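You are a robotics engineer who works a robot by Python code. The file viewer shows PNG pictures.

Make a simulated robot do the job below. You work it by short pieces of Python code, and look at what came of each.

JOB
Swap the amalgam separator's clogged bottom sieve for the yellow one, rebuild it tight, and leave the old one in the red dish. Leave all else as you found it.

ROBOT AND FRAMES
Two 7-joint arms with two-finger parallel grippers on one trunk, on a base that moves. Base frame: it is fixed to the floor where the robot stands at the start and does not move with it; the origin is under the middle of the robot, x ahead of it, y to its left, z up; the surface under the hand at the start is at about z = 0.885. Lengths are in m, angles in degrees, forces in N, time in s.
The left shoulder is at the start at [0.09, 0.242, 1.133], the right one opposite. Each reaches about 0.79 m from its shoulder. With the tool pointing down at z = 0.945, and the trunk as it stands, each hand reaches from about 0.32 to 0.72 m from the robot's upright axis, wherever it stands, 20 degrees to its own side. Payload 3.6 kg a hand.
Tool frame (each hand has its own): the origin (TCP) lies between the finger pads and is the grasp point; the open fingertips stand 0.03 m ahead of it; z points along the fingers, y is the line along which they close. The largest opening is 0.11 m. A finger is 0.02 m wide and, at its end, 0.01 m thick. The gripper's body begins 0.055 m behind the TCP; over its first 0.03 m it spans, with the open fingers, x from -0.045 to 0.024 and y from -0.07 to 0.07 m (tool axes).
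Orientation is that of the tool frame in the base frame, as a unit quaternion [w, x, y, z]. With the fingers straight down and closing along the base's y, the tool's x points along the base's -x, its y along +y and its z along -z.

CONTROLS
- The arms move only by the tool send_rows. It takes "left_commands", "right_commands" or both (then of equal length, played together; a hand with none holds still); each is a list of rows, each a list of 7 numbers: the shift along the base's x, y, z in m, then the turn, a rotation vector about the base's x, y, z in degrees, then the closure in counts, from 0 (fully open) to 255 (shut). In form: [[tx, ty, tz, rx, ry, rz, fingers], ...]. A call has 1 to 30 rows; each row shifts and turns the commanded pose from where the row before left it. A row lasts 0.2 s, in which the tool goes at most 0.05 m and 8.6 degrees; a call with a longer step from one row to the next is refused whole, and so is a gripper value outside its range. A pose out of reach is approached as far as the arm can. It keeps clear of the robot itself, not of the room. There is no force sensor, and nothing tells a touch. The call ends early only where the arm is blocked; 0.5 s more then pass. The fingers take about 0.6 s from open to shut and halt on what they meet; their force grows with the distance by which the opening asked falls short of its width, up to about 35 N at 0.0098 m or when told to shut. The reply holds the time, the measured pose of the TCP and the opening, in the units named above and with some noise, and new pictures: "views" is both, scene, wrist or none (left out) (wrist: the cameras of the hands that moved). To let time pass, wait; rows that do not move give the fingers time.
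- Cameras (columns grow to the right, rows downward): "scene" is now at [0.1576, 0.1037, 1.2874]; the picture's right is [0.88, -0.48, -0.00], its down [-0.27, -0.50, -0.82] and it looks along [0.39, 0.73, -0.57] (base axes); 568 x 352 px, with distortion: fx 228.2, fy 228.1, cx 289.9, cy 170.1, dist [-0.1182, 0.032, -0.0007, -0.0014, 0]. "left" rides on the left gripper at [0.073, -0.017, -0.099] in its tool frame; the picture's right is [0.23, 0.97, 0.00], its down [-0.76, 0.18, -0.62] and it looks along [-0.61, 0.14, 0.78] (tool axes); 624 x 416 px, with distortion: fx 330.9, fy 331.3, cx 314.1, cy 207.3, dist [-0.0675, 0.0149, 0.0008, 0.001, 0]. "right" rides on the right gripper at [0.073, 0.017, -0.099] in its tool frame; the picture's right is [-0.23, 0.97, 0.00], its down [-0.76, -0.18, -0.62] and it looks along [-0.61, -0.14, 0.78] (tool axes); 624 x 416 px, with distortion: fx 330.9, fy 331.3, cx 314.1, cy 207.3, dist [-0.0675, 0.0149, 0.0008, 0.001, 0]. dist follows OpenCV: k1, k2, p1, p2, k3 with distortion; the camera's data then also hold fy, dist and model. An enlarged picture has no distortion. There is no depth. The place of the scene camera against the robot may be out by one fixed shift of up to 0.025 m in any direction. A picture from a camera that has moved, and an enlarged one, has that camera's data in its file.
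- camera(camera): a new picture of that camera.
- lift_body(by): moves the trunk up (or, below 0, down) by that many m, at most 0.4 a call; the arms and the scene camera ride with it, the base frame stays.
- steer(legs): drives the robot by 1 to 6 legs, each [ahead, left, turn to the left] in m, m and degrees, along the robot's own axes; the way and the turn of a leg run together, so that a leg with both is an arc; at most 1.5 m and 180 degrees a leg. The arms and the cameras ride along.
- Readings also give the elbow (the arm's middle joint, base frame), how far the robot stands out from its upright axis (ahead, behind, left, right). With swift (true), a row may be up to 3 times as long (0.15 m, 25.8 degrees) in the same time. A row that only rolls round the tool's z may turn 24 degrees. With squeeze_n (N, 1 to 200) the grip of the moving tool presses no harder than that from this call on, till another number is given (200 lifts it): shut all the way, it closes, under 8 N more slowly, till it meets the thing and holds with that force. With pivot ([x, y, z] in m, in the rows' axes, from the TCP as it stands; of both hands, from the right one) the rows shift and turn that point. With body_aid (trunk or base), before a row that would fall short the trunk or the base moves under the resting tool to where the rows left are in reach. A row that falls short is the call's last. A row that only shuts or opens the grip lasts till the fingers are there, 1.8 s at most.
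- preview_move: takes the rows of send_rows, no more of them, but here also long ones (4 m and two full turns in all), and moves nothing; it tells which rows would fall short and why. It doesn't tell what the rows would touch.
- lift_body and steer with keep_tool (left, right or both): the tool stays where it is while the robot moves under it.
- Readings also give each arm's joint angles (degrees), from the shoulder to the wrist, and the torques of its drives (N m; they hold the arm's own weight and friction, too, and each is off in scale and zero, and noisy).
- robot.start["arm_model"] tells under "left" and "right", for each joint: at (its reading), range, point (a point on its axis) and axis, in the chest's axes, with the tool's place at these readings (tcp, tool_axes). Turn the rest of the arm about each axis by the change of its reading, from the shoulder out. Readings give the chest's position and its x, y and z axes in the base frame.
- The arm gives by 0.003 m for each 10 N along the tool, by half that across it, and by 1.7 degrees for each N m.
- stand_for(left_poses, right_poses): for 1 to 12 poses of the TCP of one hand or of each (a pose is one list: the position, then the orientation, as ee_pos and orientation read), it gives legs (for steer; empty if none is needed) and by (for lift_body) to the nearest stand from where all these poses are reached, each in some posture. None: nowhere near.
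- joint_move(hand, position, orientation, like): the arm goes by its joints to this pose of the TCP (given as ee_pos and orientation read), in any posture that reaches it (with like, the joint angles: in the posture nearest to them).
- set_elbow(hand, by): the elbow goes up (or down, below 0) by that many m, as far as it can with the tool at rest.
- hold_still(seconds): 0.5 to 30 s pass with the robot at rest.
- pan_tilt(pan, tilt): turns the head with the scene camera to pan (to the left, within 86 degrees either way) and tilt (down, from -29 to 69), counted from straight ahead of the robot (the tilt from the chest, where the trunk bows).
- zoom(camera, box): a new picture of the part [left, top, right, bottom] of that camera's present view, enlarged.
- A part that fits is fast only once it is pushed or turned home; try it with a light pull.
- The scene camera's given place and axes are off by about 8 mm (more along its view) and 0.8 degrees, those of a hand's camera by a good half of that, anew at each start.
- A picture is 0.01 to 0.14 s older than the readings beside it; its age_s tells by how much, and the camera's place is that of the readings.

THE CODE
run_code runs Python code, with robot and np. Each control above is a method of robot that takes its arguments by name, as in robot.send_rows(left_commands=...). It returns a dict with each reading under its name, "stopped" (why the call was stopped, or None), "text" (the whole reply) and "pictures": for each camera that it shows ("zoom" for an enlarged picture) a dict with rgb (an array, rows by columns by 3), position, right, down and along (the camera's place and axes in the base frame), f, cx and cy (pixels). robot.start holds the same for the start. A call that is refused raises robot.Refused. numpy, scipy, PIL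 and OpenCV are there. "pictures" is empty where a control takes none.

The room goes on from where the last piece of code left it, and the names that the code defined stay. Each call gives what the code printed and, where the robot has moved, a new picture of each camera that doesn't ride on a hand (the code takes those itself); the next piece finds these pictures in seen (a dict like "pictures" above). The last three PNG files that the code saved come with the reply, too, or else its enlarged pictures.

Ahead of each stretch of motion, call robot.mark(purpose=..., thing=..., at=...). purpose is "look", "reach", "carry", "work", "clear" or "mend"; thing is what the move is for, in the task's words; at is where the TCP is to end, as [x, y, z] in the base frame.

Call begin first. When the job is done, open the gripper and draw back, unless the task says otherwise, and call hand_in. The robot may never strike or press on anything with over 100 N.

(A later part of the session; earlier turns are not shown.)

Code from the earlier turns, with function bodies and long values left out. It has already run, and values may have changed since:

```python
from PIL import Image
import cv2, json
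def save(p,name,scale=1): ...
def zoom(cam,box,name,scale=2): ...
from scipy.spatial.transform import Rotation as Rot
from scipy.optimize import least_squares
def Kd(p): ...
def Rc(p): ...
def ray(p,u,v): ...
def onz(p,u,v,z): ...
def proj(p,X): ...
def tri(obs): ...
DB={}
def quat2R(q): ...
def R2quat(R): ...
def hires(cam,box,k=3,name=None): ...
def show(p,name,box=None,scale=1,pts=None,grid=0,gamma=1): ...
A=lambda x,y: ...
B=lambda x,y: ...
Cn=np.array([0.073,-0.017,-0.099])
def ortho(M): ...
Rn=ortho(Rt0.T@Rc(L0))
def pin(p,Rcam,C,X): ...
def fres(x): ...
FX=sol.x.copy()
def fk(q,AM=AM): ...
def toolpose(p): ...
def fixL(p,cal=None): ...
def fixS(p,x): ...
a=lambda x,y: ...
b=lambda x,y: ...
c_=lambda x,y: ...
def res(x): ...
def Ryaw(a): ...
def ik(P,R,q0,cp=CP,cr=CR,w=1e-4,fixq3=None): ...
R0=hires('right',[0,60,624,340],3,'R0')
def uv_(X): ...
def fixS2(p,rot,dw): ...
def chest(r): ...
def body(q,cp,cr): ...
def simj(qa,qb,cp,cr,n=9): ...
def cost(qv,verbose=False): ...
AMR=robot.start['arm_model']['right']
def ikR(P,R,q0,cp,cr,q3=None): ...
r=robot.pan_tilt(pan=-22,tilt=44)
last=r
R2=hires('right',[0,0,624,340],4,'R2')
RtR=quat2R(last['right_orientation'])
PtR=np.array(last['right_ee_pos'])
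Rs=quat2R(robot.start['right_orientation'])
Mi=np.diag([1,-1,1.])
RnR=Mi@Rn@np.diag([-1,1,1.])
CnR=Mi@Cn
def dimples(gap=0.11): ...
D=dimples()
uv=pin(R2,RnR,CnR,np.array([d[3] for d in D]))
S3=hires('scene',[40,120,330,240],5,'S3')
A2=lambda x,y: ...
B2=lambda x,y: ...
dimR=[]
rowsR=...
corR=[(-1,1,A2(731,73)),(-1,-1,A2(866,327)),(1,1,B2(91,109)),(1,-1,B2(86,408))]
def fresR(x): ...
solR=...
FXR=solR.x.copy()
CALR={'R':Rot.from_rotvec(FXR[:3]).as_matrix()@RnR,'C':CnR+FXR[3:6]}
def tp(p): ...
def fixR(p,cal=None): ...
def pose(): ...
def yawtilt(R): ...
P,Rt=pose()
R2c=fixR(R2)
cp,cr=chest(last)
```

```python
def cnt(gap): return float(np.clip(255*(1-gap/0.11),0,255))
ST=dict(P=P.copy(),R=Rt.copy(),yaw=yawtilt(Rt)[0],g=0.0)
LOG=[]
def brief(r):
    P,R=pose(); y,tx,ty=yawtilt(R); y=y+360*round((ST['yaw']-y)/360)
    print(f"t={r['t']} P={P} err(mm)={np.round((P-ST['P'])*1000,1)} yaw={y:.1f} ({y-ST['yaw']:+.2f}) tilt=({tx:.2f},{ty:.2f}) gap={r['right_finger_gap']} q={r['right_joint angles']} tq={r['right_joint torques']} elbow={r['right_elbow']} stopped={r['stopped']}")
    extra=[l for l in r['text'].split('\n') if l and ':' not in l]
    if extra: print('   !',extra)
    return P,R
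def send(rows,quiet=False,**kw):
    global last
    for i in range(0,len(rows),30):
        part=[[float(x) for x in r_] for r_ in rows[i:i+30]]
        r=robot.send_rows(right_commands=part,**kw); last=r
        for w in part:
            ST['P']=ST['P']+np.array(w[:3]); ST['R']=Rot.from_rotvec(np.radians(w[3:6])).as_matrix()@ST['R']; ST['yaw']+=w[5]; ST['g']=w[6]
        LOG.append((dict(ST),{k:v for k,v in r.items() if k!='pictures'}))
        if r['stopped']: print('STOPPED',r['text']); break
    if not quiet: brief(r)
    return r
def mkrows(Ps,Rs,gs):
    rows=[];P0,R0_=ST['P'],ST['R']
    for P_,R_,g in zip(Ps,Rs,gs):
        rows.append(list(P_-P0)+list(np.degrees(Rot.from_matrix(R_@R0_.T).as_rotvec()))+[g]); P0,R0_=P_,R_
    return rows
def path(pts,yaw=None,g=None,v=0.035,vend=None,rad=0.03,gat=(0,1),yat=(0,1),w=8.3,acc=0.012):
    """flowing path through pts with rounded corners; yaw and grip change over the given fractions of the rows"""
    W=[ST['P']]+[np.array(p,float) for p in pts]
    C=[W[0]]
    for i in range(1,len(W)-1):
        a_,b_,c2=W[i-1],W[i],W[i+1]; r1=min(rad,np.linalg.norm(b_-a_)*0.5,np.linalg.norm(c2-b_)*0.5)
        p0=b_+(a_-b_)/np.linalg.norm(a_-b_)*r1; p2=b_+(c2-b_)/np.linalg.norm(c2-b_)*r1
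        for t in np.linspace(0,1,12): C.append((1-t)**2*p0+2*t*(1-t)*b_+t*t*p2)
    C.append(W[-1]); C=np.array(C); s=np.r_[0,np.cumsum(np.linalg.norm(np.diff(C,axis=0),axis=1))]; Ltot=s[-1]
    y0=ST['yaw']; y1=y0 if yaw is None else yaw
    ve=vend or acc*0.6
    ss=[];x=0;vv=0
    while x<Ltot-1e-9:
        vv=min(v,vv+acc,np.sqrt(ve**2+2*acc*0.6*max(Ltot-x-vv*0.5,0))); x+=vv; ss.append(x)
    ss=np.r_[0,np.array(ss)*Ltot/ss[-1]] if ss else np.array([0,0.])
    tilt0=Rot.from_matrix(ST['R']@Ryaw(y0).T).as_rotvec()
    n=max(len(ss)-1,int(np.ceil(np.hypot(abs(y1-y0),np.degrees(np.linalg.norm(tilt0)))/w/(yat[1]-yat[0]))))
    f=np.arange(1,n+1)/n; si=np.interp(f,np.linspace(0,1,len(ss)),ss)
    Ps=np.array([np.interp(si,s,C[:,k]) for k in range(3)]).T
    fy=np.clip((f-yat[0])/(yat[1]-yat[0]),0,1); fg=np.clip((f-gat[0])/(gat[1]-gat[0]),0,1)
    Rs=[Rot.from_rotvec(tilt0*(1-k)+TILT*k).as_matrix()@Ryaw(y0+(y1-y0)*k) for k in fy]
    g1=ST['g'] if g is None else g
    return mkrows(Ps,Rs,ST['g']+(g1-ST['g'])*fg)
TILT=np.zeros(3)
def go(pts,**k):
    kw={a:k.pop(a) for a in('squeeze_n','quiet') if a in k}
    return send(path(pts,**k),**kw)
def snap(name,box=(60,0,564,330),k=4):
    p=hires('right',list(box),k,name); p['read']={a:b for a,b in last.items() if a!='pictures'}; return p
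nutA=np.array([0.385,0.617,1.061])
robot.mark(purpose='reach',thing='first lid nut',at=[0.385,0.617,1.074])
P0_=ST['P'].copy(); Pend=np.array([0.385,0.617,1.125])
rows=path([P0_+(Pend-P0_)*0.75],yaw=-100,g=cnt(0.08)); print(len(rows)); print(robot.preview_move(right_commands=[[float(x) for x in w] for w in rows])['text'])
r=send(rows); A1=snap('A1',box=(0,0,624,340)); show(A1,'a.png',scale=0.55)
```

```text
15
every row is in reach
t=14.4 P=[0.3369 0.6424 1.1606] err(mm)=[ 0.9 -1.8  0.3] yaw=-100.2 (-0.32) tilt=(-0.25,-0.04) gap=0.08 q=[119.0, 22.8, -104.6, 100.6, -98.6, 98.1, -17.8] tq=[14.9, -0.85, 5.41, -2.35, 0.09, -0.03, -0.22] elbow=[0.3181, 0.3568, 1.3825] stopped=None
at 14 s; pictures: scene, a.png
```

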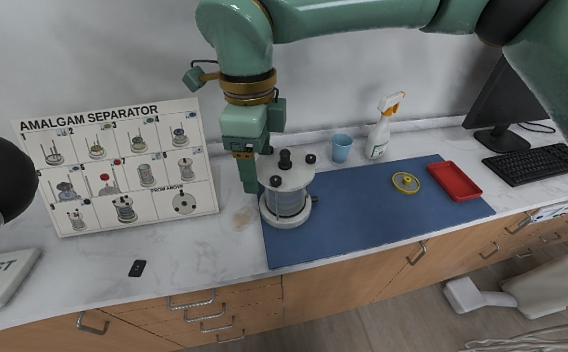

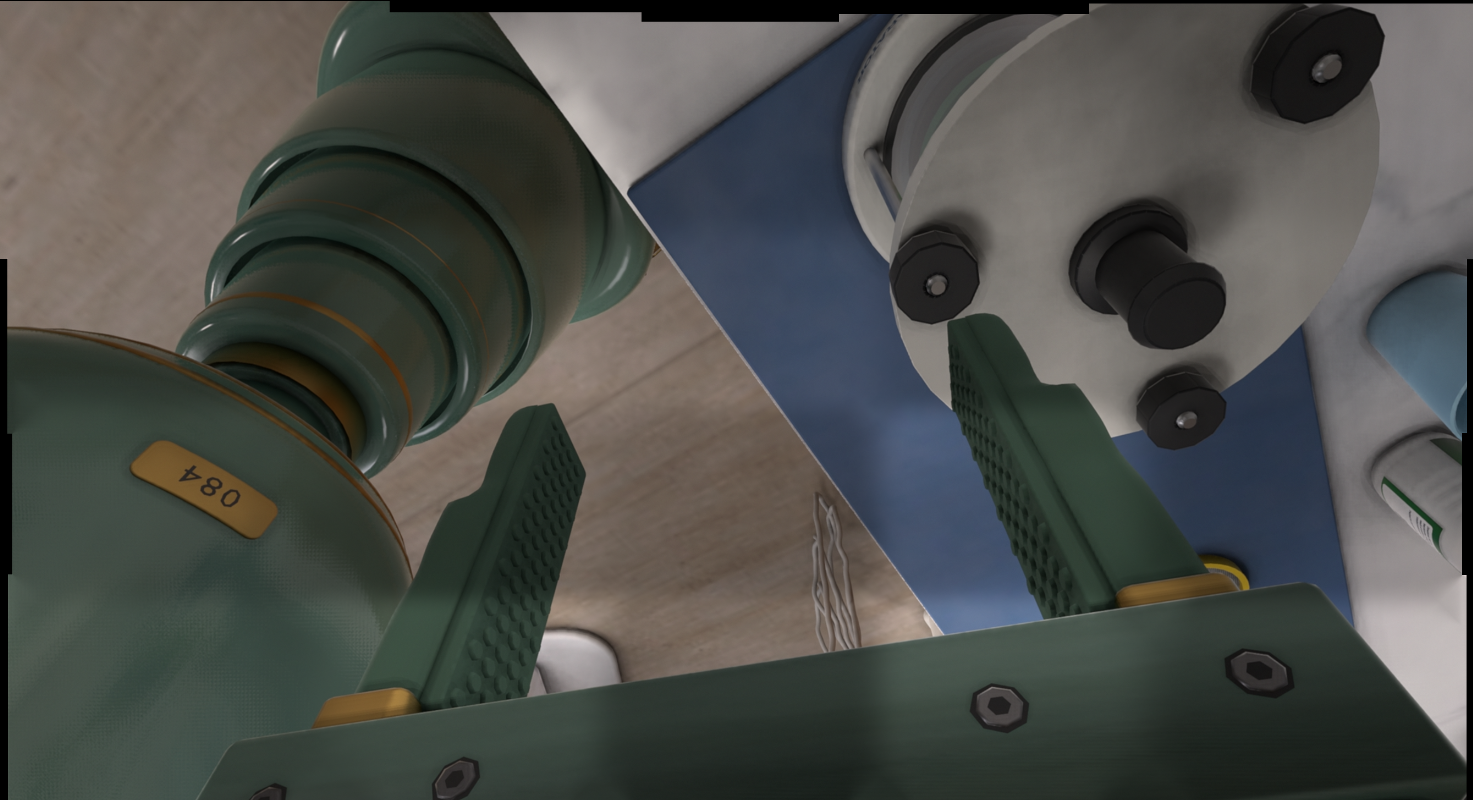

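```python
def resync():
    P,R=pose(); y=yawtilt(R)[0]; ST['yaw']=y+360*round((ST['yaw']-y)/360); ST['P']=P; ST['R']=R
resync()
r=go([[0.378,0.620,1.135]],yaw=-200,g=cnt(0.05)); A2p=snap('A2',box=(0,0,624,340)); show(A2p,'a.png',scale=0.55)
r=go([[0.385,0.617,1.112]],yaw=-293,g=cnt(0.042)); A3=snap('A3',box=(0,0,624,340)); show(A3,'b.png',scale=0.55)
```

```text
t=17.4 P=[0.3779 0.6198 1.1354] err(mm)=[-0.1 -0.2  0.4] yaw=-199.8 (+0.21) tilt=(-0.16,-0.11) gap=0.0503 q=[112.4, 27.0, -102.5, 97.1, -106.2, 101.2, 74.5] tq=[16.04, -0.9, 5.59, -1.86, 0.16, 0.01, -0.24] elbow=[0.3281, 0.3352, 1.3482] stopped=None
t=20.4 P=[0.3838 0.6189 1.1113] err(mm)=[-1.2  1.9 -0.7] yaw=-292.7 (+0.33) tilt=(-0.40,0.02) gap=0.042 q=[104.5, 28.2, -96.7, 96.6, -114.7, 105.3, 165.6] tq=[15.7, -1.51, 5.74, -0.79, 0.1, -0.03, -0.25] elbow=[0.3391, 0.3299, 1.315] stopped=None
at 20 s; pictures: scene, a.png, b.png
```

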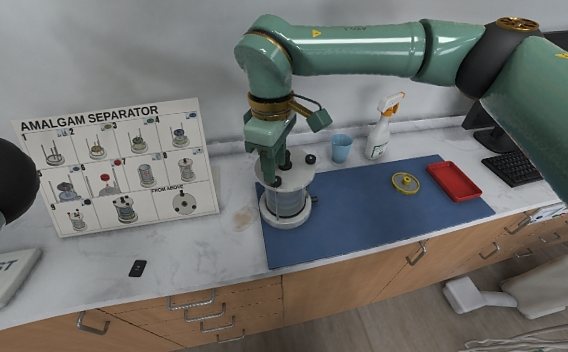

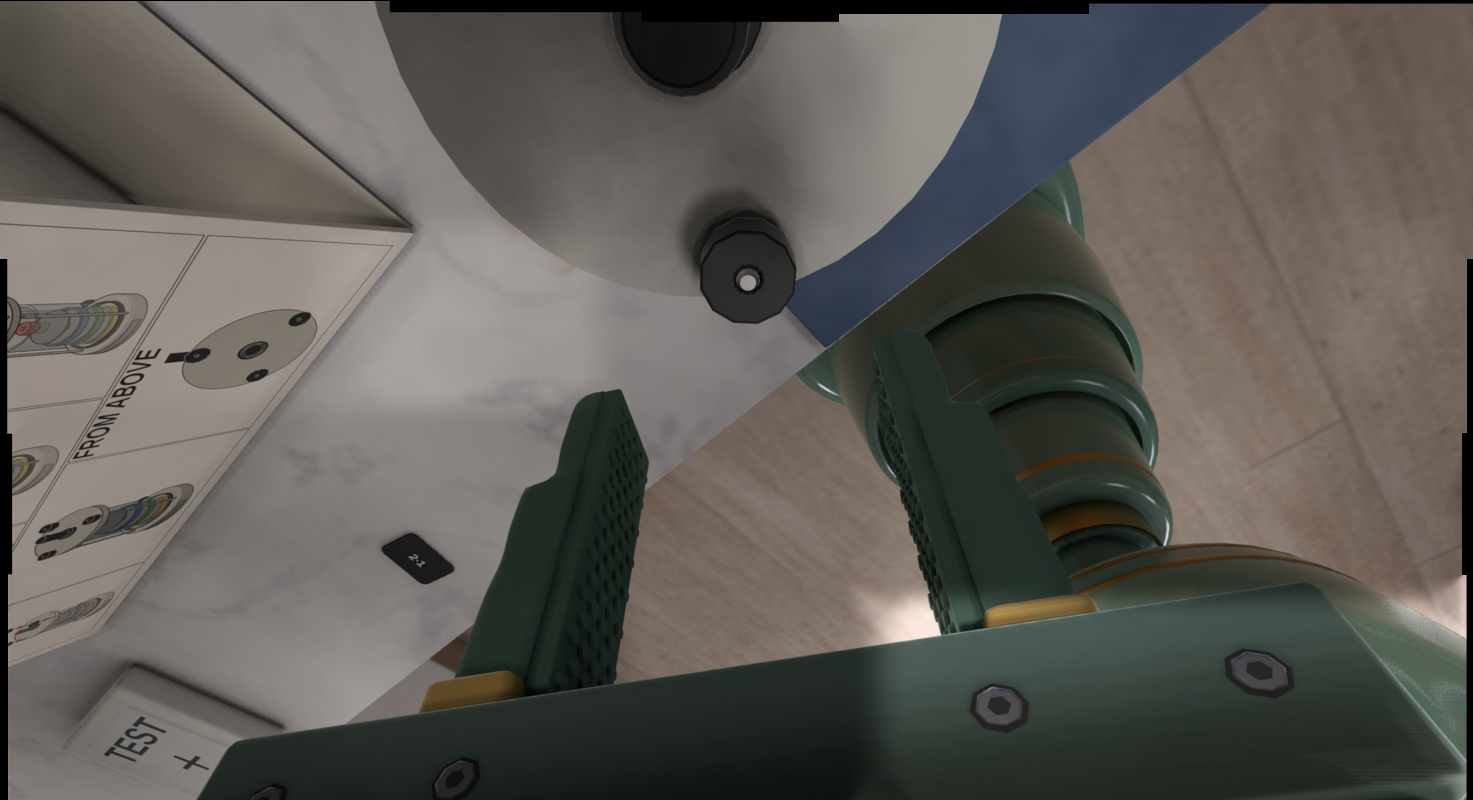

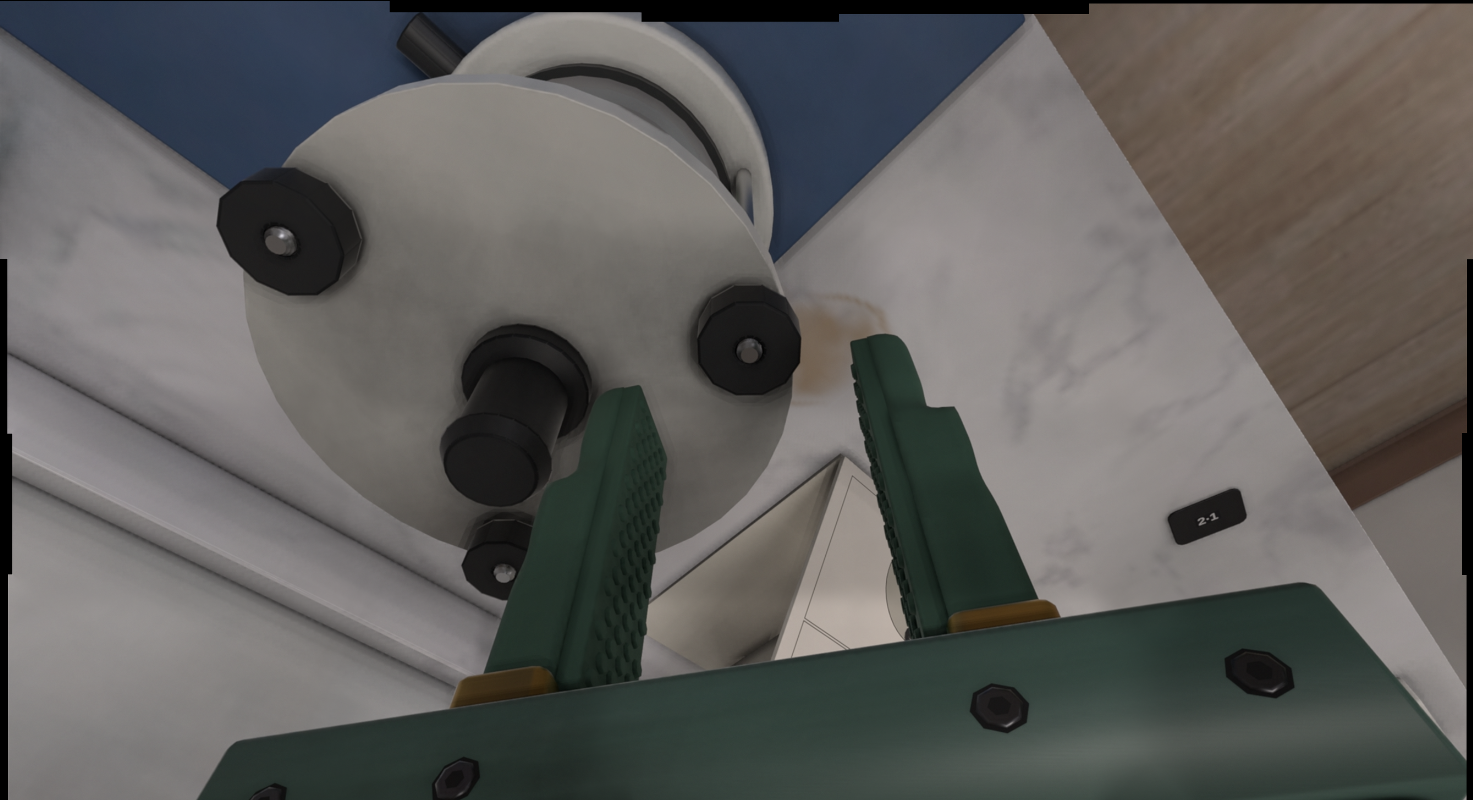

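```python
for n in('R2','A1','A2','A3'):
    p=DB[n]; P,R=tp(p); rd=p['read']; cp_,cr_=chest(rd); pf,Rf,_=fk(rd['right_joint angles'],AMR)
    print(n,'read-cam',np.round((np.array(rd['right_ee_pos'])-P)*1000,1),'fk-cam',np.round((cp_+cr_@pf-P)*1000,1),np.round(np.degrees(Rot.from_matrix(quat2R(rd['right_orientation'])@R.T).as_rotvec()),2),cp_)
def tiles(items,name,half=50,scale=3,gamma=0.6,cols=4):
    """items: (pic,u,v,label[,pts]) -> contact sheet, centre cross at (u,v)"""
    ims=[]
    for it in items:
        p,u,v,lab=it[:4]; u=int(round(u));v=int(round(v))
        im=show(p,None,box=[u-half,v-half,u+half,v+half],scale=scale,gamma=gamma,pts=it[4] if len(it)>4 else None).copy()
        c=int(half*scale)
        for d in range(-half//10*10+10,half,10):
            L_=8 if d else 18; x=int(c+d*scale)
            cv2.line(im,(x,0),(x,L_),(255,255,0),1); cv2.line(im,(0,x),(L_,x),(255,255,0),1)
        cv2.putText(im,f'{lab} {u},{v}',(20,2*c-6),0,0.45,(0,255,255),1); ims.append(im)
    while len(ims)%cols: ims.append(np.zeros_like(ims[0]))
    Image.fromarray(np.vstack([np.hstack(ims[i:i+cols]) for i in range(0,len(ims),cols)])).save(name)
s=1/.55
it=[(R2,1011,1098,'R2 C'),(A1,936*s,286*s,'A1 A'),(A1,1187*s,421*s,'A1 B'),(A1,1329*s,67*s,'A1 C'),(A2p,748*s,283*s,'A2 A'),(A3,749*s,353*s,'A3 A'),(A3,278*s,243*s,'A3 B'),(A3,504*s,575*s,'A3 C'),
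 (R2,769*s,396*s,'R2 board'),(A2p,414*s,232*s,'A2 board'),(A3,846*s,458*s,'A3 board'),(A1,627*s,190*s,'A1 mat'),(R2,1048*s,224*s,'R2 tag'),(A2p,417*s,560*s,'A2 tag'),(A3,1208*s,518*s,'A3 tag'),(A3,1027*s,20*s,'A3 mat')]
tiles(it,'a.png',half=40,scale=4)
```

```text
R2 read-cam [ 1.5 -0.5  0.6] fk-cam [ 0.7 -1.2  0.5] [-0.03  0.05 -0.01] [-0.067   0.5802  1.2684]
A1 read-cam [0.8 1.3 0.1] fk-cam [-0.6 -0.3  0.5] [ 0.05 -0.09  0.01] [-0.067   0.5802  1.2684]
A2 read-cam [ 0.2  0.6 -0.3] fk-cam [-0.8  0.4  0.4] [ 0.04  0.09 -0.02] [-0.0668  0.5801  1.2684]
A3 read-cam [ 1.  -1.3 -0.3] fk-cam [ 0.2 -0.1  1.3] [-0.12 -0.05  0.09] [-0.0669  0.5813  1.2698]
at 20 s; pictures: a.png
```

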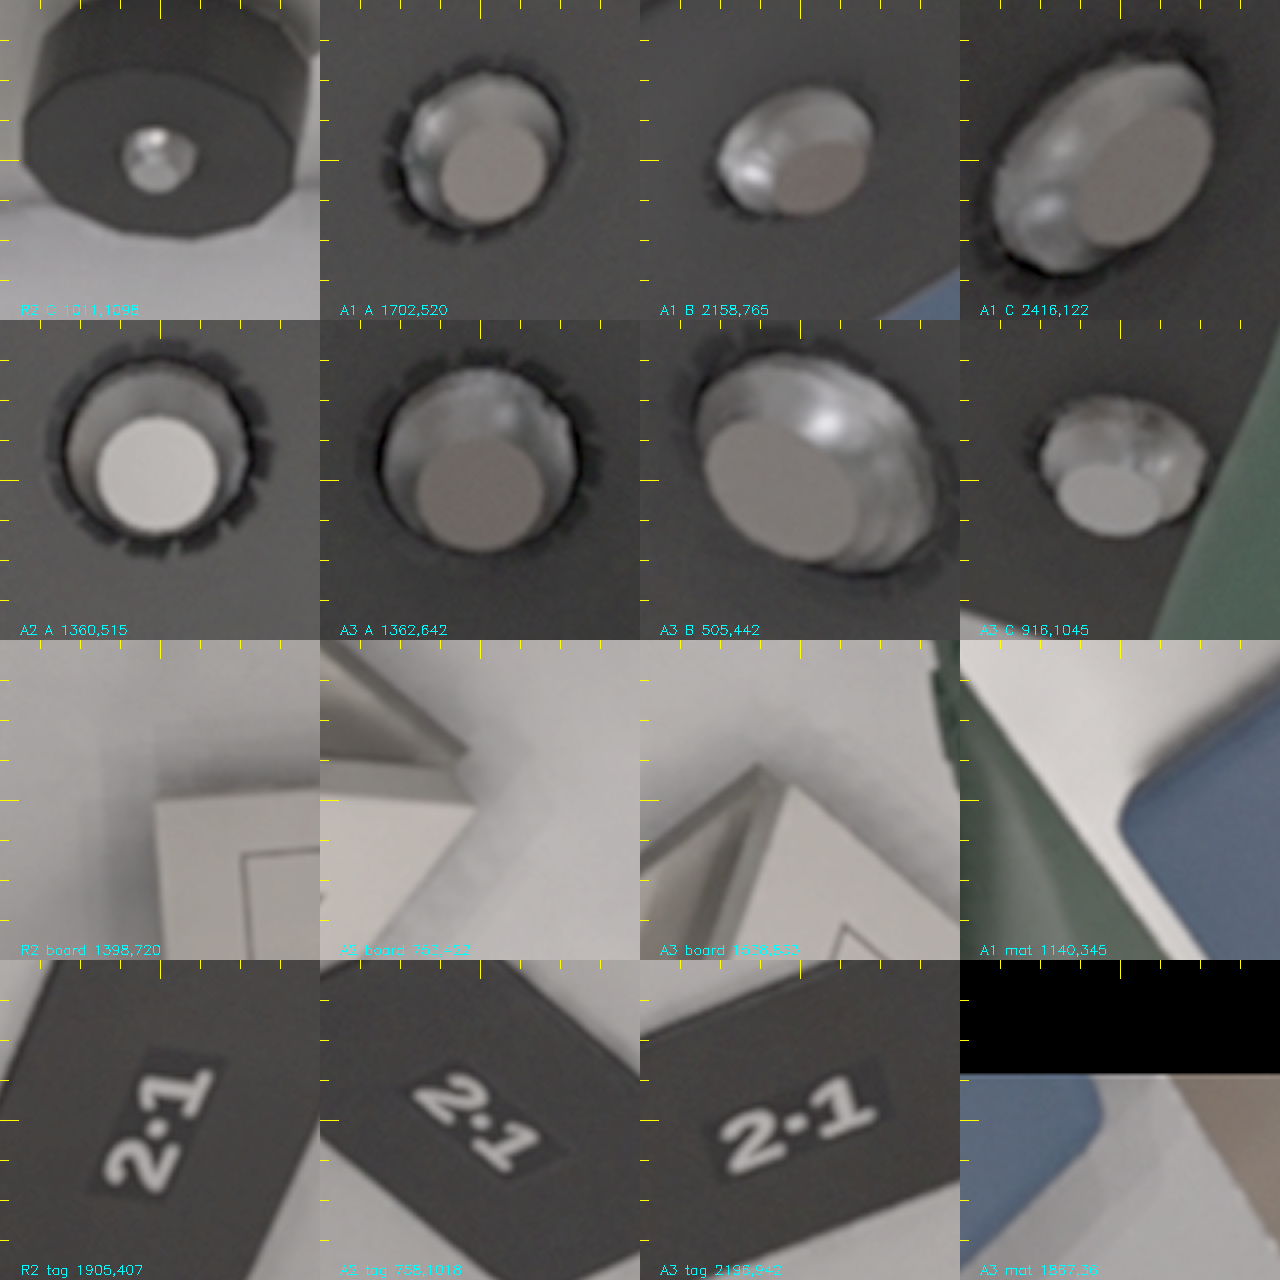

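```python
def T4(i,x,y,it=it,half=40,scale=4,cols=4):
    p,u,v=it[i][:3]; w=2*half*scale
    return (round(u)+((x-(i%cols)*w)-half*scale)/scale, round(v)+((y-(i//cols)*w)-half*scale)/scale)
OBS=[('R2','C',T4(0,157,172)),('A1','A',T4(1,493,172)),('A1','B',T4(2,819,177)),('A1','C',T4(3,1145,177)),('A2','A',T4(4,157,474)),('A3','A',T4(5,480,494)),('A3','B',T4(6,781,489)),('A3','C',T4(7,1108,499)),
('R2','bd',T4(8,155,801)),('A2','bd',T4(9,478,806)),('A3','bd',T4(10,793,785)),('R2','tag',T4(12,159,1127)),('A2','tag',T4(13,479,1124)),('A3','tag',T4(14,797,1123))]
PTS={'A':[0.385,0.617,1.061],'B':[0.45,0.5385,1.061],'C':[0.4855,0.634,1.061],'bd':[0.433,0.778,0.887],'tag':[0.27,0.9,0.886]}
def bundle(OBS,PTS,sp=0.0006,sr=0.0012,verbose=True,extra=None):
    views=sorted({o[0] for o in OBS}); names=sorted({o[1] for o in OBS}); TP={v:tp(DB[v]) for v in views}
    def unpack(x):
        c=x[:11]; pts={n:x[11+3*i:14+3*i] for i,n in enumerate(names)}; o=11+3*len(names)
        return c,pts,{v:x[o+6*i:o+6*i+6] for i,v in enumerate(views)}
    def f(x,parts=False):
        c,pts,dv=unpack(x); Rm=Rot.from_rotvec(c[:3]).as_matrix()@RnR; C=CnR+c[3:6]; r=[]
        for v,n,uv in OBS:
            P,R=TP[v]; P=P+dv[v][:3]; R=Rot.from_rotvec(dv[v][3:]).as_matrix()@R
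            r.append(pin(DB[v],R@Rm,P+R@C,pts[n])[0]-uv)
        if parts: return np.array(r)
        o=[np.ravel(r)/0.7,fresR(c).ravel()/2.5,c[:3]/0.01,c[3:6]/0.005]+[np.r_[d[:3]/sp,d[3:]/sr] for d in dv.values()]
        if all(k in pts for k in 'ABC'):
            a,b,cc=pts['A'],pts['B'],pts['C']; d=np.linalg.norm
            o.append(np.array([a[2]-b[2],a[2]-cc[2],d(a-b)-d(a-cc),d(a-b)-d(b-cc)])/0.0001)
        if extra: o.append(extra(pts))
        return np.concatenate(o)
    x0=np.r_[FXR,np.ravel([PTS[n] for n in names]),np.zeros(6*len(views))]
    s=least_squares(f,x0,x_scale=0.001); c,pts,dv=unpack(s.x)
    if verbose:
        print('cal',np.degrees(c[:3]),c[3:]*1000,'cost',s.cost,'finger rms',np.sqrt((fresR(c)**2).mean()))
        for v in views: print(' ',v,np.round(dv[v][:3]*1000,2),np.round(np.degrees(dv[v][3:]),2))
        for n in names: print(' ',n,pts[n])
        print(np.round(f(s.x,True),1).T)
    return c,pts,dv
c,pts,dv=bundle(OBS,PTS)
print(np.linalg.norm(pts['A']-pts['B'])/np.sqrt(3),(pts['A']+pts['B']+pts['C'])/3)
show(A3,'a.png',box=[780,480,1560,960],scale=1.8,grid=50,gamma=0.55)
S4=hires('scene',[245,130,335,235],6,'S4'); show(S4,'b.png',scale=2,grid=50,gamma=0.7)
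```

```text
cal [-0.27   -0.4596 -0.0861] [ 6.6823 -0.9891 -0.9416 25.5909  4.1721  2.0846  0.4534  9.4565] cost 13.748219510827427 finger rms 0.8698771754565975
  A1 [-0.11  0.42 -0.35] [ 0.02  0.01 -0.  ]
  A2 [-0.27  1.01  0.12] [ 0.02 -0.01  0.01]
  A3 [ 0.32 -1.1   0.11] [-0.02 -0.    0.02]
  R2 [ 0.07 -0.33  0.12] [-0.01 -0.01 -0.03]
  A [0.3841 0.6173 1.0613]
  B [0.4485 0.5389 1.0613]
  C [0.4842 0.6338 1.0613]
  bd [0.4284 0.7735 0.8909]
  tag [0.2784 0.9438 0.8869]
[[-0.2 -0.1 -0.1  0.1 -0.  -0.2  0.   0.2  0.1 -0.2 -0.5 -0.  -0.   0.3]
 [ 0.  -0.1 -0.2  0.1  0.  -0.2 -0.1  0.3 -0.   0.5 -0.3  0.1 -0.4  0.1]]
0.058548024246920925 [0.4389 0.5966 1.0613]
at 20 s; pictures: a.png, b.png
```

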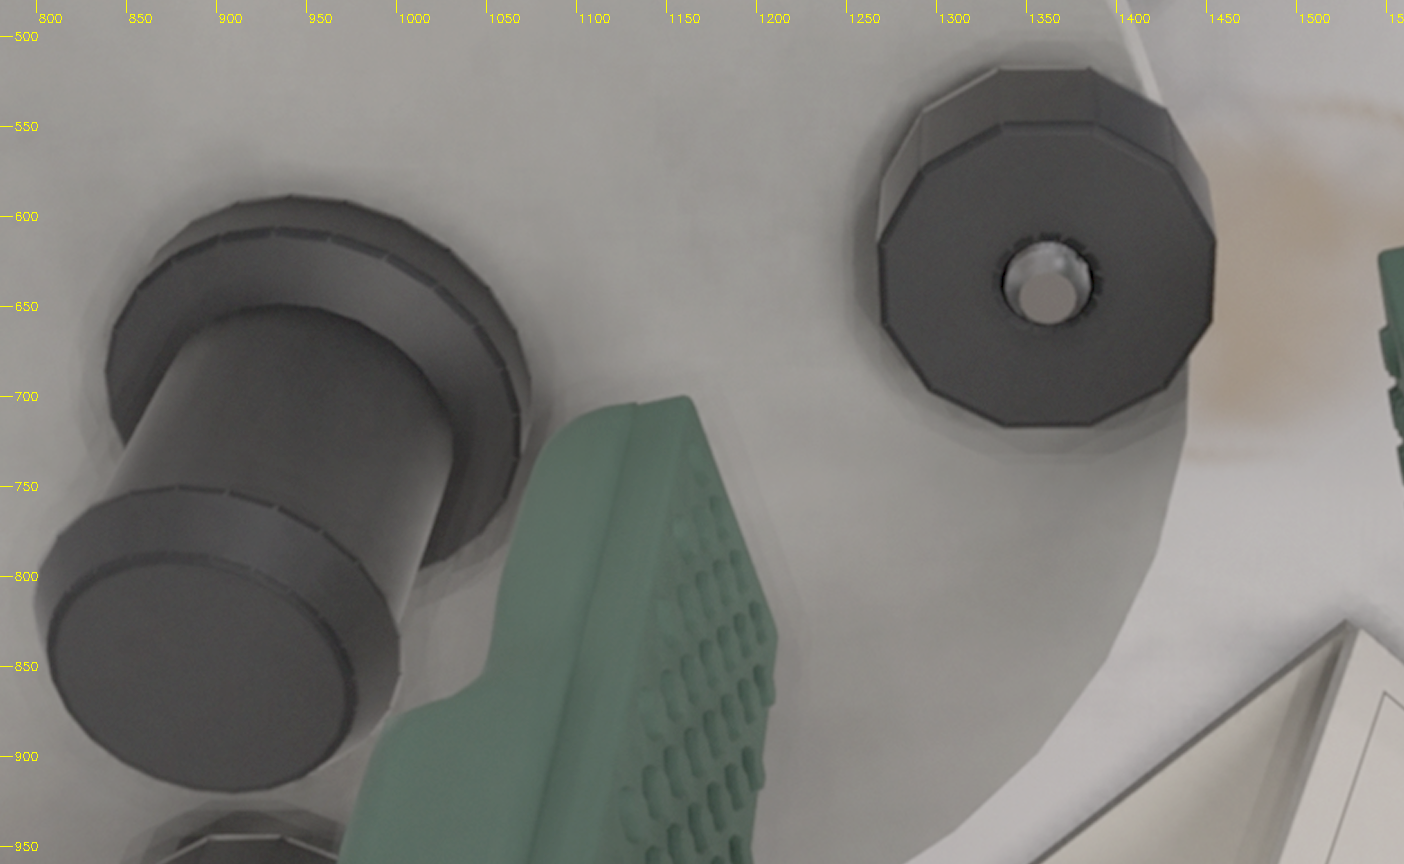

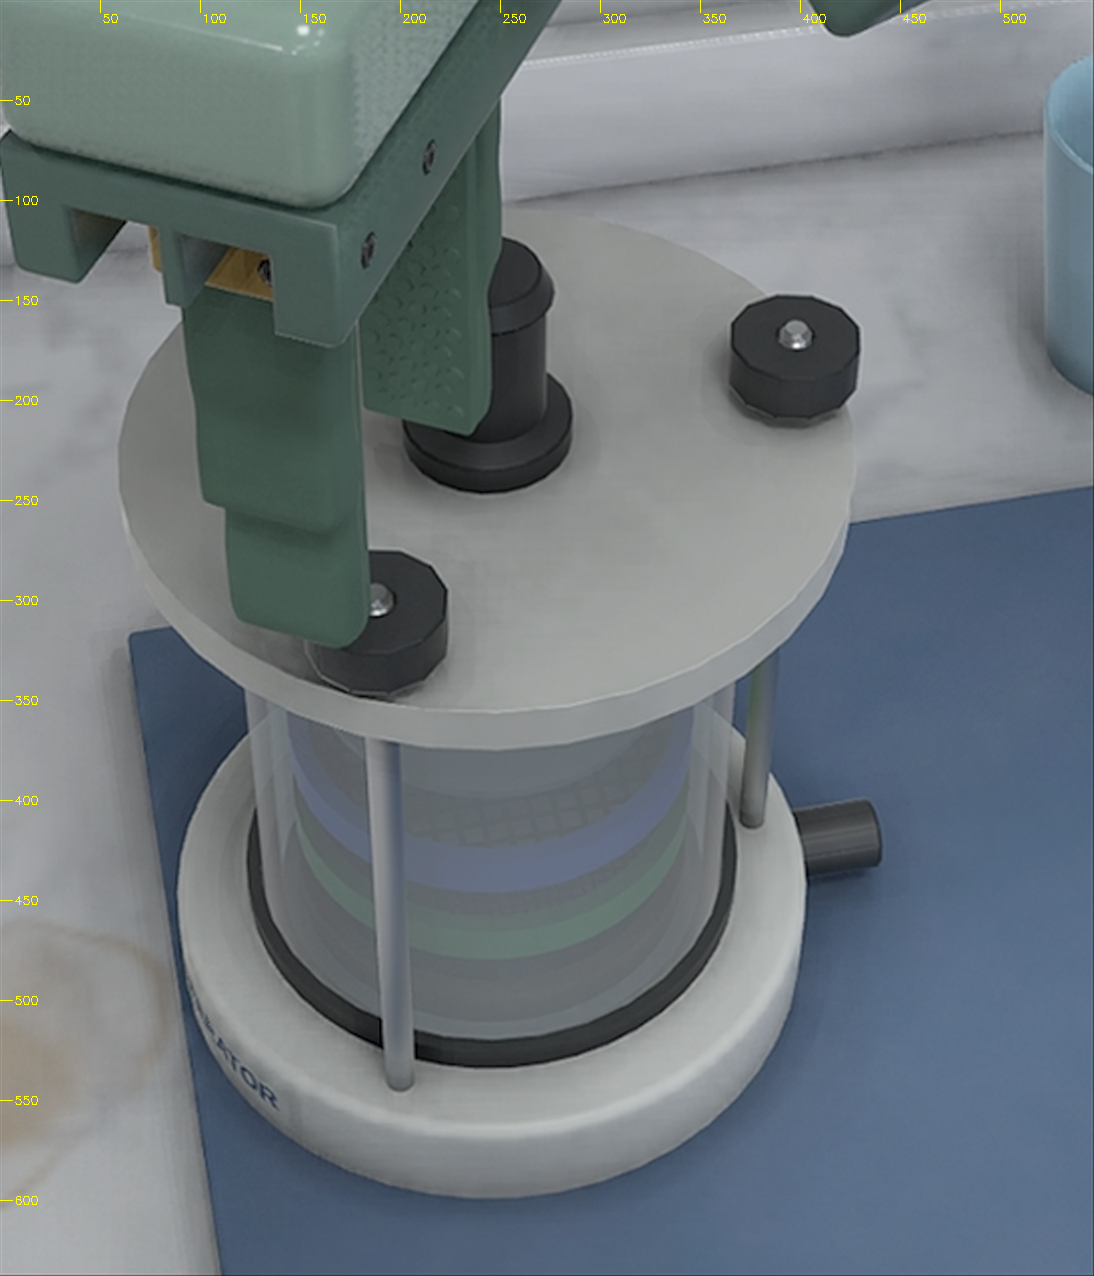

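```python
FXR=c.copy(); CALR={'R':Rot.from_rotvec(FXR[:3]).as_matrix()@RnR,'C':CnR+FXR[3:6]}
ROD={k:pts[k].copy() for k in 'ABC'}; CEN=(ROD['A']+ROD['B']+ROD['C'])/3; PTS.update(pts)
def camat(p,P,R):
    q=dict(p); Rw=R@CALR['R']; q['position']=P+R@CALR['C']; q['right'],q['down'],q['along']=Rw.T; q['P']=P; q['R']=R; return q
def viewb(n,dv):
    P,R=tp(DB[n]); return camat(DB[n],P+dv[n][:3],Rot.from_rotvec(dv[n][3:]).as_matrix()@R)
A3c=viewb('A3',dv); A1c=viewb('A1',dv); A2c=viewb('A2',dv)
def circ_on_axis(p,uvs,axis_xy,z0=1.05):
    def f(x): return [np.linalg.norm(onz(p,u,v,x[0])[:2]-axis_xy)-x[1] for u,v in uvs]
    s=least_squares(f,[z0,0.02],x_scale=0.001); return s.x,np.round(np.array(s.fun)*1000,2)
def circ_at_z(p,uvs,z):
    Q=np.array([onz(p,u,v,z)[:2] for u,v in uvs])
    s=least_squares(lambda x:np.linalg.norm(Q-x[:2],axis=1)-x[2],np.r_[Q.mean(0),0.02],x_scale=0.001); return s.x,np.round(s.fun*1000,2)
cr_=lambda x,y:(780+x/1.8,480+y/1.8)
top=[cr_(*q) for q in [(1003,121),(1092,121),(1173,165),(1216,241),(1213,323),(1166,391),(1090,427),(1004,427),(929,391),(880,325),(878,244),(921,167)]]
x,e=circ_on_axis(A3c,top,ROD['A'][:2]); print('nut top',x,e)
ang=[np.degrees(np.arctan2(*(onz(A3c,u,v,x[0])[:2]-ROD['A'][:2])[::-1]))%30 for u,v in top]; print('vertex az mod 30',np.round(ang,1))
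for q in [(1000,68),(1090,68)]:
    o,d=ray(A3c,*cr_(*q)); zs=np.linspace(1.035,1.06,251); rr=[np.linalg.norm((o+d*(z-o[2])/d[2])[:2]-ROD['A'][:2]) for z in zs]; print('body bottom z',zs[np.argmin(np.abs(np.array(rr)-x[1]))])
s=1/.55
lid=[(244,290),(283,165),(400,92),(497,82),(640,125),(735,200),(790,310),(790,400),(755,485),(690,543),(420,535),(310,450),(262,370)]
print('lid',circ_on_axis(A3c,[(a*s,b*s) for a,b in lid],CEN[:2]))
print('nipple top',circ_on_axis(A3c,[cr_(*q) for q in [(47,640),(90,572),(180,551),(290,590),(355,690),(320,765),(230,792),(100,745)]],CEN[:2],1.085))
print('collar',circ_on_axis(A3c,[cr_(*q) for q in [(106,372),(135,290),(220,232),(330,234),(440,284),(520,400),(495,505),(440,560)]],CEN[:2],1.05))
print('tool now',A3c['P'],yawtilt(A3c['R']),'cmd',ST['P'],ST['yaw'])
```

```text
nut top [1.059  0.0124] [ 0.09  0.07 -0.01 -0.1   0.05  0.15  0.02 -0.06 -0.06  0.05 -0.16 -0.04]
vertex az mod 30 [ 8.2 10.2  9.9  8.9  8.6  8.8  9.5  9.6 10.1 10.  10.   8.9]
body bottom z 1.0497
body bottom z 1.0498
lid (array([1.0454, 0.0687]), array([-0.77, -0.73, -0.79, -0.26,  0.41,  1.25,  0.67, -0.62, -0.16,  1.16,  0.62, -0.06, -0.72]))
nipple top (array([1.0847, 0.01  ]), array([-0.05, -0.02,  0.05, -0.01,  0.01, -0.01,  0.03,  0.01]))
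collar (array([1.0506, 0.0157]), array([ 0.12, -0.04,  0.14, -0.16, -0.  ,  0.23, -0.39,  0.1 ]))
tool now [0.3842 0.6178 1.1114] (np.float64(67.34548894796187), np.float64(-0.39124365867065725), np.float64(0.003954256689166122)) cmd [0.385 0.617 1.112] -292.9995173871376
at 20 s; pictures: none, as the robot has not moved
```

```python
def tiltR(tx,ty): return Rot.from_rotvec(np.radians([ty,-tx,0])).as_matrix()
ST['P']=ST['P']+np.array([-0.0006,0.0007,0]); ST['yaw']+=0.2; ST['R']=tiltR(-0.22,-0.08)@Ryaw(ST['yaw'])
def grip(g,**k): return send([[0,0,0,0,0,0,g]],**k)
def roll(deg,step=22,g=None,**k):
    n=int(np.ceil(abs(deg)/step)); g=ST['g'] if g is None else g
    return send([[0,0,0,0,0,deg/n,g]]*n,**k)
ZN=1.0785
r=go([[*ROD['A'][:2],ZN]],yaw=-275.6,g=cnt(0.036),v=0.015,acc=0.008)
G1=snap('G1',box=(200,100,440,280),k=5)
r=grip(255)
G2=snap('G2',box=(200,100,440,280),k=5)
robot.mark(purpose='work',thing='unscrew the first lid nut',at=[*ROD['A'][:2],ZN])
r=roll(30,step=10)
G3=snap('G3',box=(200,100,440,280),k=5)
Image.fromarray(np.hstack([show(p,None,gamma=0.6,scale=0.6) for p in (G1,G2,G3)])).save('a.png')
S5=hires('scene',[245,130,335,235],6,'S5'); show(S5,'b.png',scale=2,grid=50,gamma=0.7)
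```

```text
t=21.9 P=[0.3845 0.6179 1.0786] err(mm)=[0.4 0.7 0.1] yaw=-275.4 (+0.16) tilt=(-0.14,0.10) gap=0.0357 q=[101.9, 28.3, -99.2, 97.3, -115.4, 100.3, 151.2] tq=[16.38, -1.46, 5.88, -0.72, 0.1, 0.08, -0.16] elbow=[0.339, 0.333, 1.3007] stopped=None
t=22.5 P=[0.3849 0.6181 1.0784] err(mm)=[ 0.7  0.8 -0.1] yaw=-275.4 (+0.16) tilt=(-0.11,0.09) gap=0.023 q=[101.9, 28.2, -99.3, 97.2, -115.4, 100.3, 151.2] tq=[16.05, -0.82, 5.63, -0.7, 0.1, -0.04, -0.21] elbow=[0.339, 0.333, 1.3007] stopped=None
t=23.5 P=[0.3851 0.6163 1.0768] err(mm)=[ 1.  -0.9 -1.7] yaw=-245.3 (+0.32) tilt=(-0.18,0.06) gap=0.023 q=[103.8, 28.0, -101.8, 97.3, -112.7, 97.8, 122.0] tq=[15.52, -0.26, 4.86, -1.13, 0.13, 0.2, -0.19] elbow=[0.3405, 0.3346, 1.306] stopped=None
at 23 s; pictures: scene, b.png
```

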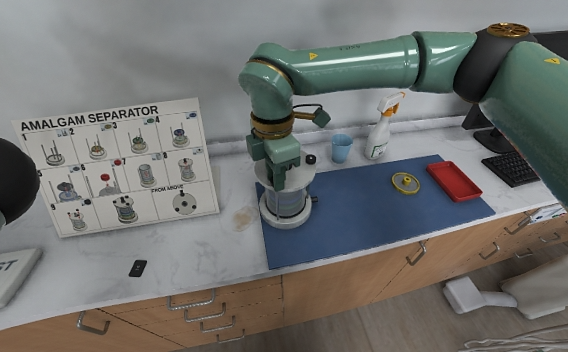

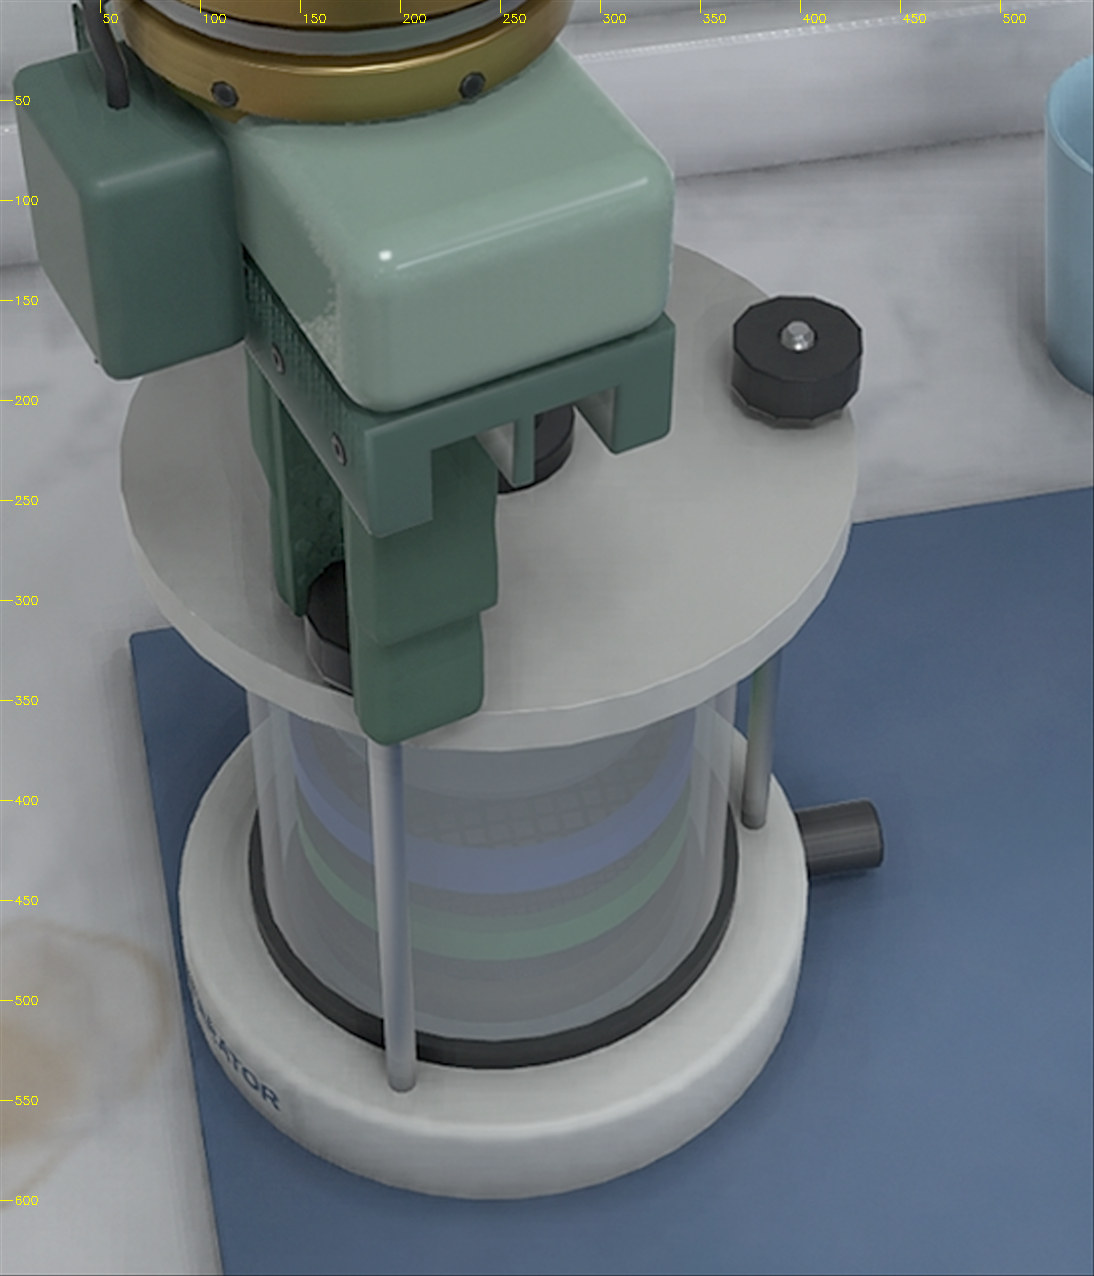

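View /workdir/runs/start0/a.png

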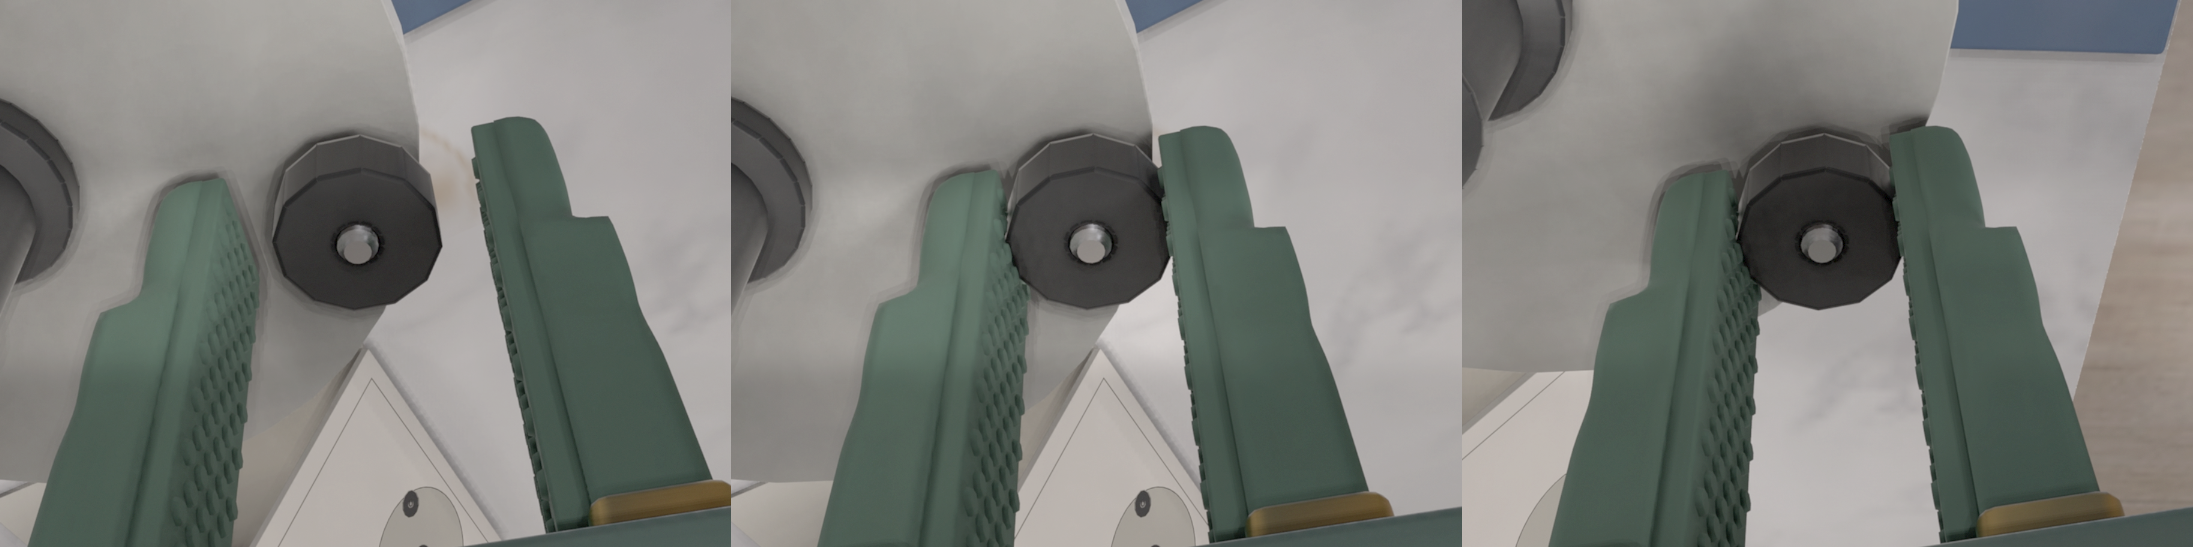

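```python
r=roll(280,step=21)
G4=snap('G4',box=(200,100,440,280),k=5)
def side(ps,name,scale=0.6,gamma=0.6,box=None): Image.fromarray(np.hstack([show(p,None,gamma=gamma,scale=scale,box=box) for p in ps])).save(name)
side([G2,G4],'a.png',scale=2.2,box=[430,200,770,540])
```

```text
t=26.6 P=[0.3852 0.6173 1.0781] err(mm)=[ 1.1  0.1 -0.4] yaw=34.6 (+0.20) tilt=(0.04,-0.13) gap=0.0229 q=[115.0, 24.3, -116.8, 97.3, -97.4, 83.8, -154.4] tq=[14.3, -1.52, 5.02, -1.35, 0.49, 0.18, -0.18] elbow=[0.3275, 0.3503, 1.3586] stopped=None
at 27 s; pictures: scene, a.png
```

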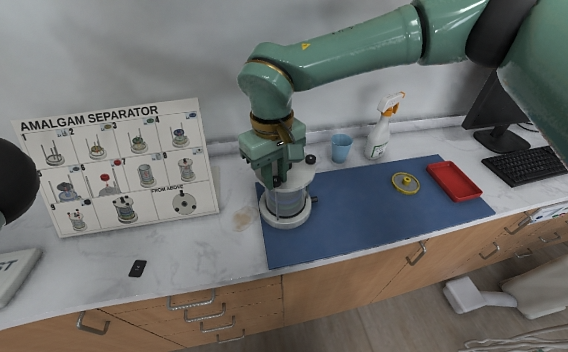

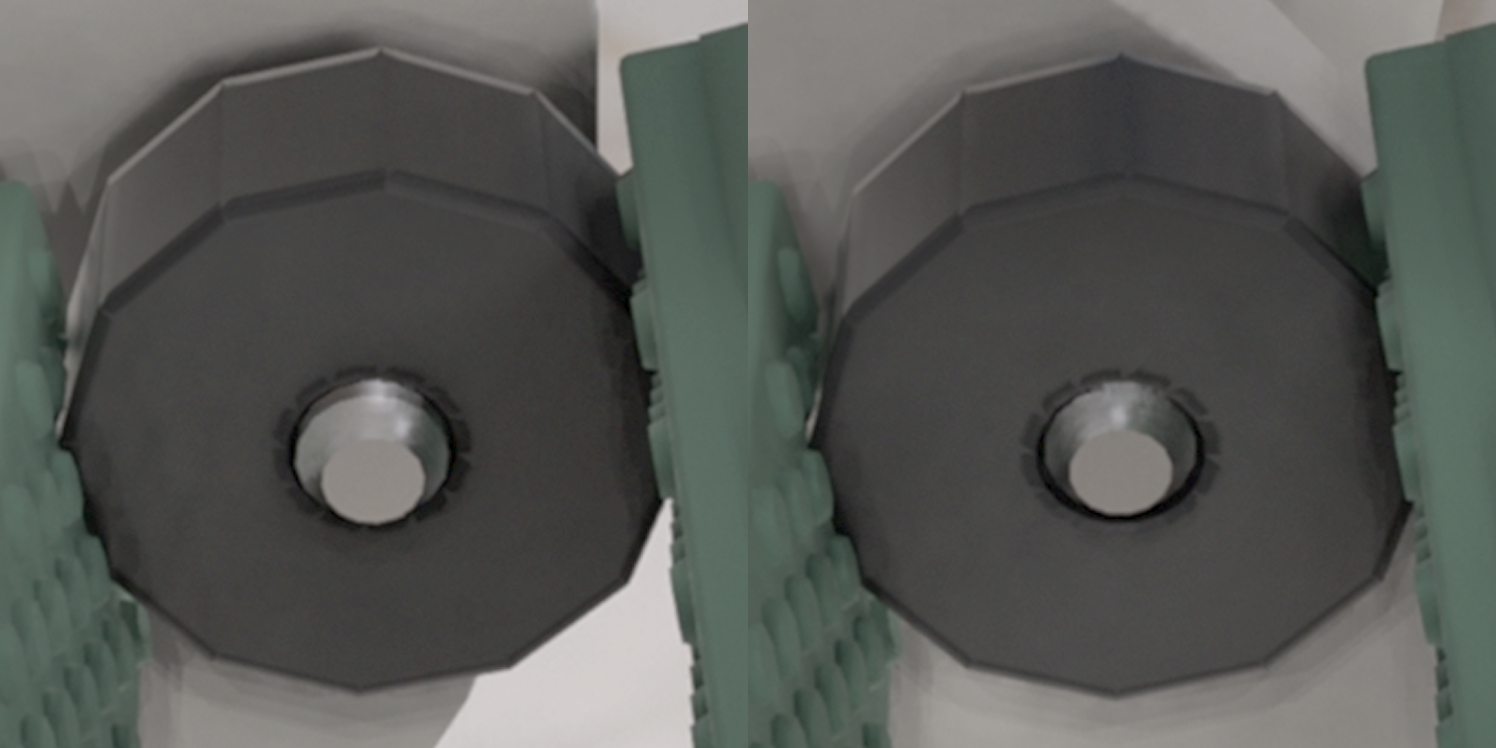

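```python
def find_tip(p,guess,rad_px,search=14):
    """centre of the flat rod tip by fitting an ellipse template to the picture's edges"""
    g=cv2.GaussianBlur(p['rgb'].astype(np.float32).mean(2),(0,0),1.0)
    from scipy.ndimage import map_coordinates
    t=np.linspace(0,2*np.pi,48,endpoint=False); best=[]
    ex,ey=rad_px
    for du in np.arange(-search,search+.1,.5):
        for dv_ in np.arange(-search,search+.1,.5):
            cu,cv=guess[0]+du,guess[1]+dv_
            i=map_coordinates(g,[cv+(ey-1.5)*np.sin(t),cu+(ex-1.5)*np.cos(t)],order=1); o=map_coordinates(g,[cv+(ey+1.5)*np.sin(t),cu+(ex+1.5)*np.cos(t)],order=1)
            best.append((np.sqrt(np.abs(i-o)).mean()-0.15*i.std(),cu,cv))
    return max(best)
r=send([[0,0,0.0025,0,0,0,255]])
G5=snap('G5',box=(200,100,440,280),k=5)
side([G4,G5],'a.png',scale=2.2,box=[430,200,770,540])
for p in (G2,G3,G4,G5): print(find_tip(p,(599,415),(23.5,19.5)))
```

```text
t=27.1 P=[0.3854 0.616  1.0781] err(mm)=[ 1.3 -1.3 -2.9] yaw=34.4 (-0.03) tilt=(-0.03,-0.17) gap=0.0226 q=[115.0, 24.4, -116.7, 97.2, -97.3, 83.9, -154.4] tq=[16.28, -1.15, 6.04, -1.45, 0.55, 0.21, -0.23] elbow=[0.3283, 0.3451, 1.3577] stopped=None
(np.float32(5.1337333), np.float64(599.5), np.float64(418.0))
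(np.float32(4.4589696), np.float64(599.0), np.float64(417.5))
(np.float32(5.338121), np.float64(599.0), np.float64(414.0))
(np.float32(5.2414775), np.float64(599.0), np.float64(414.0))
at 27 s; pictures: scene, a.png
```

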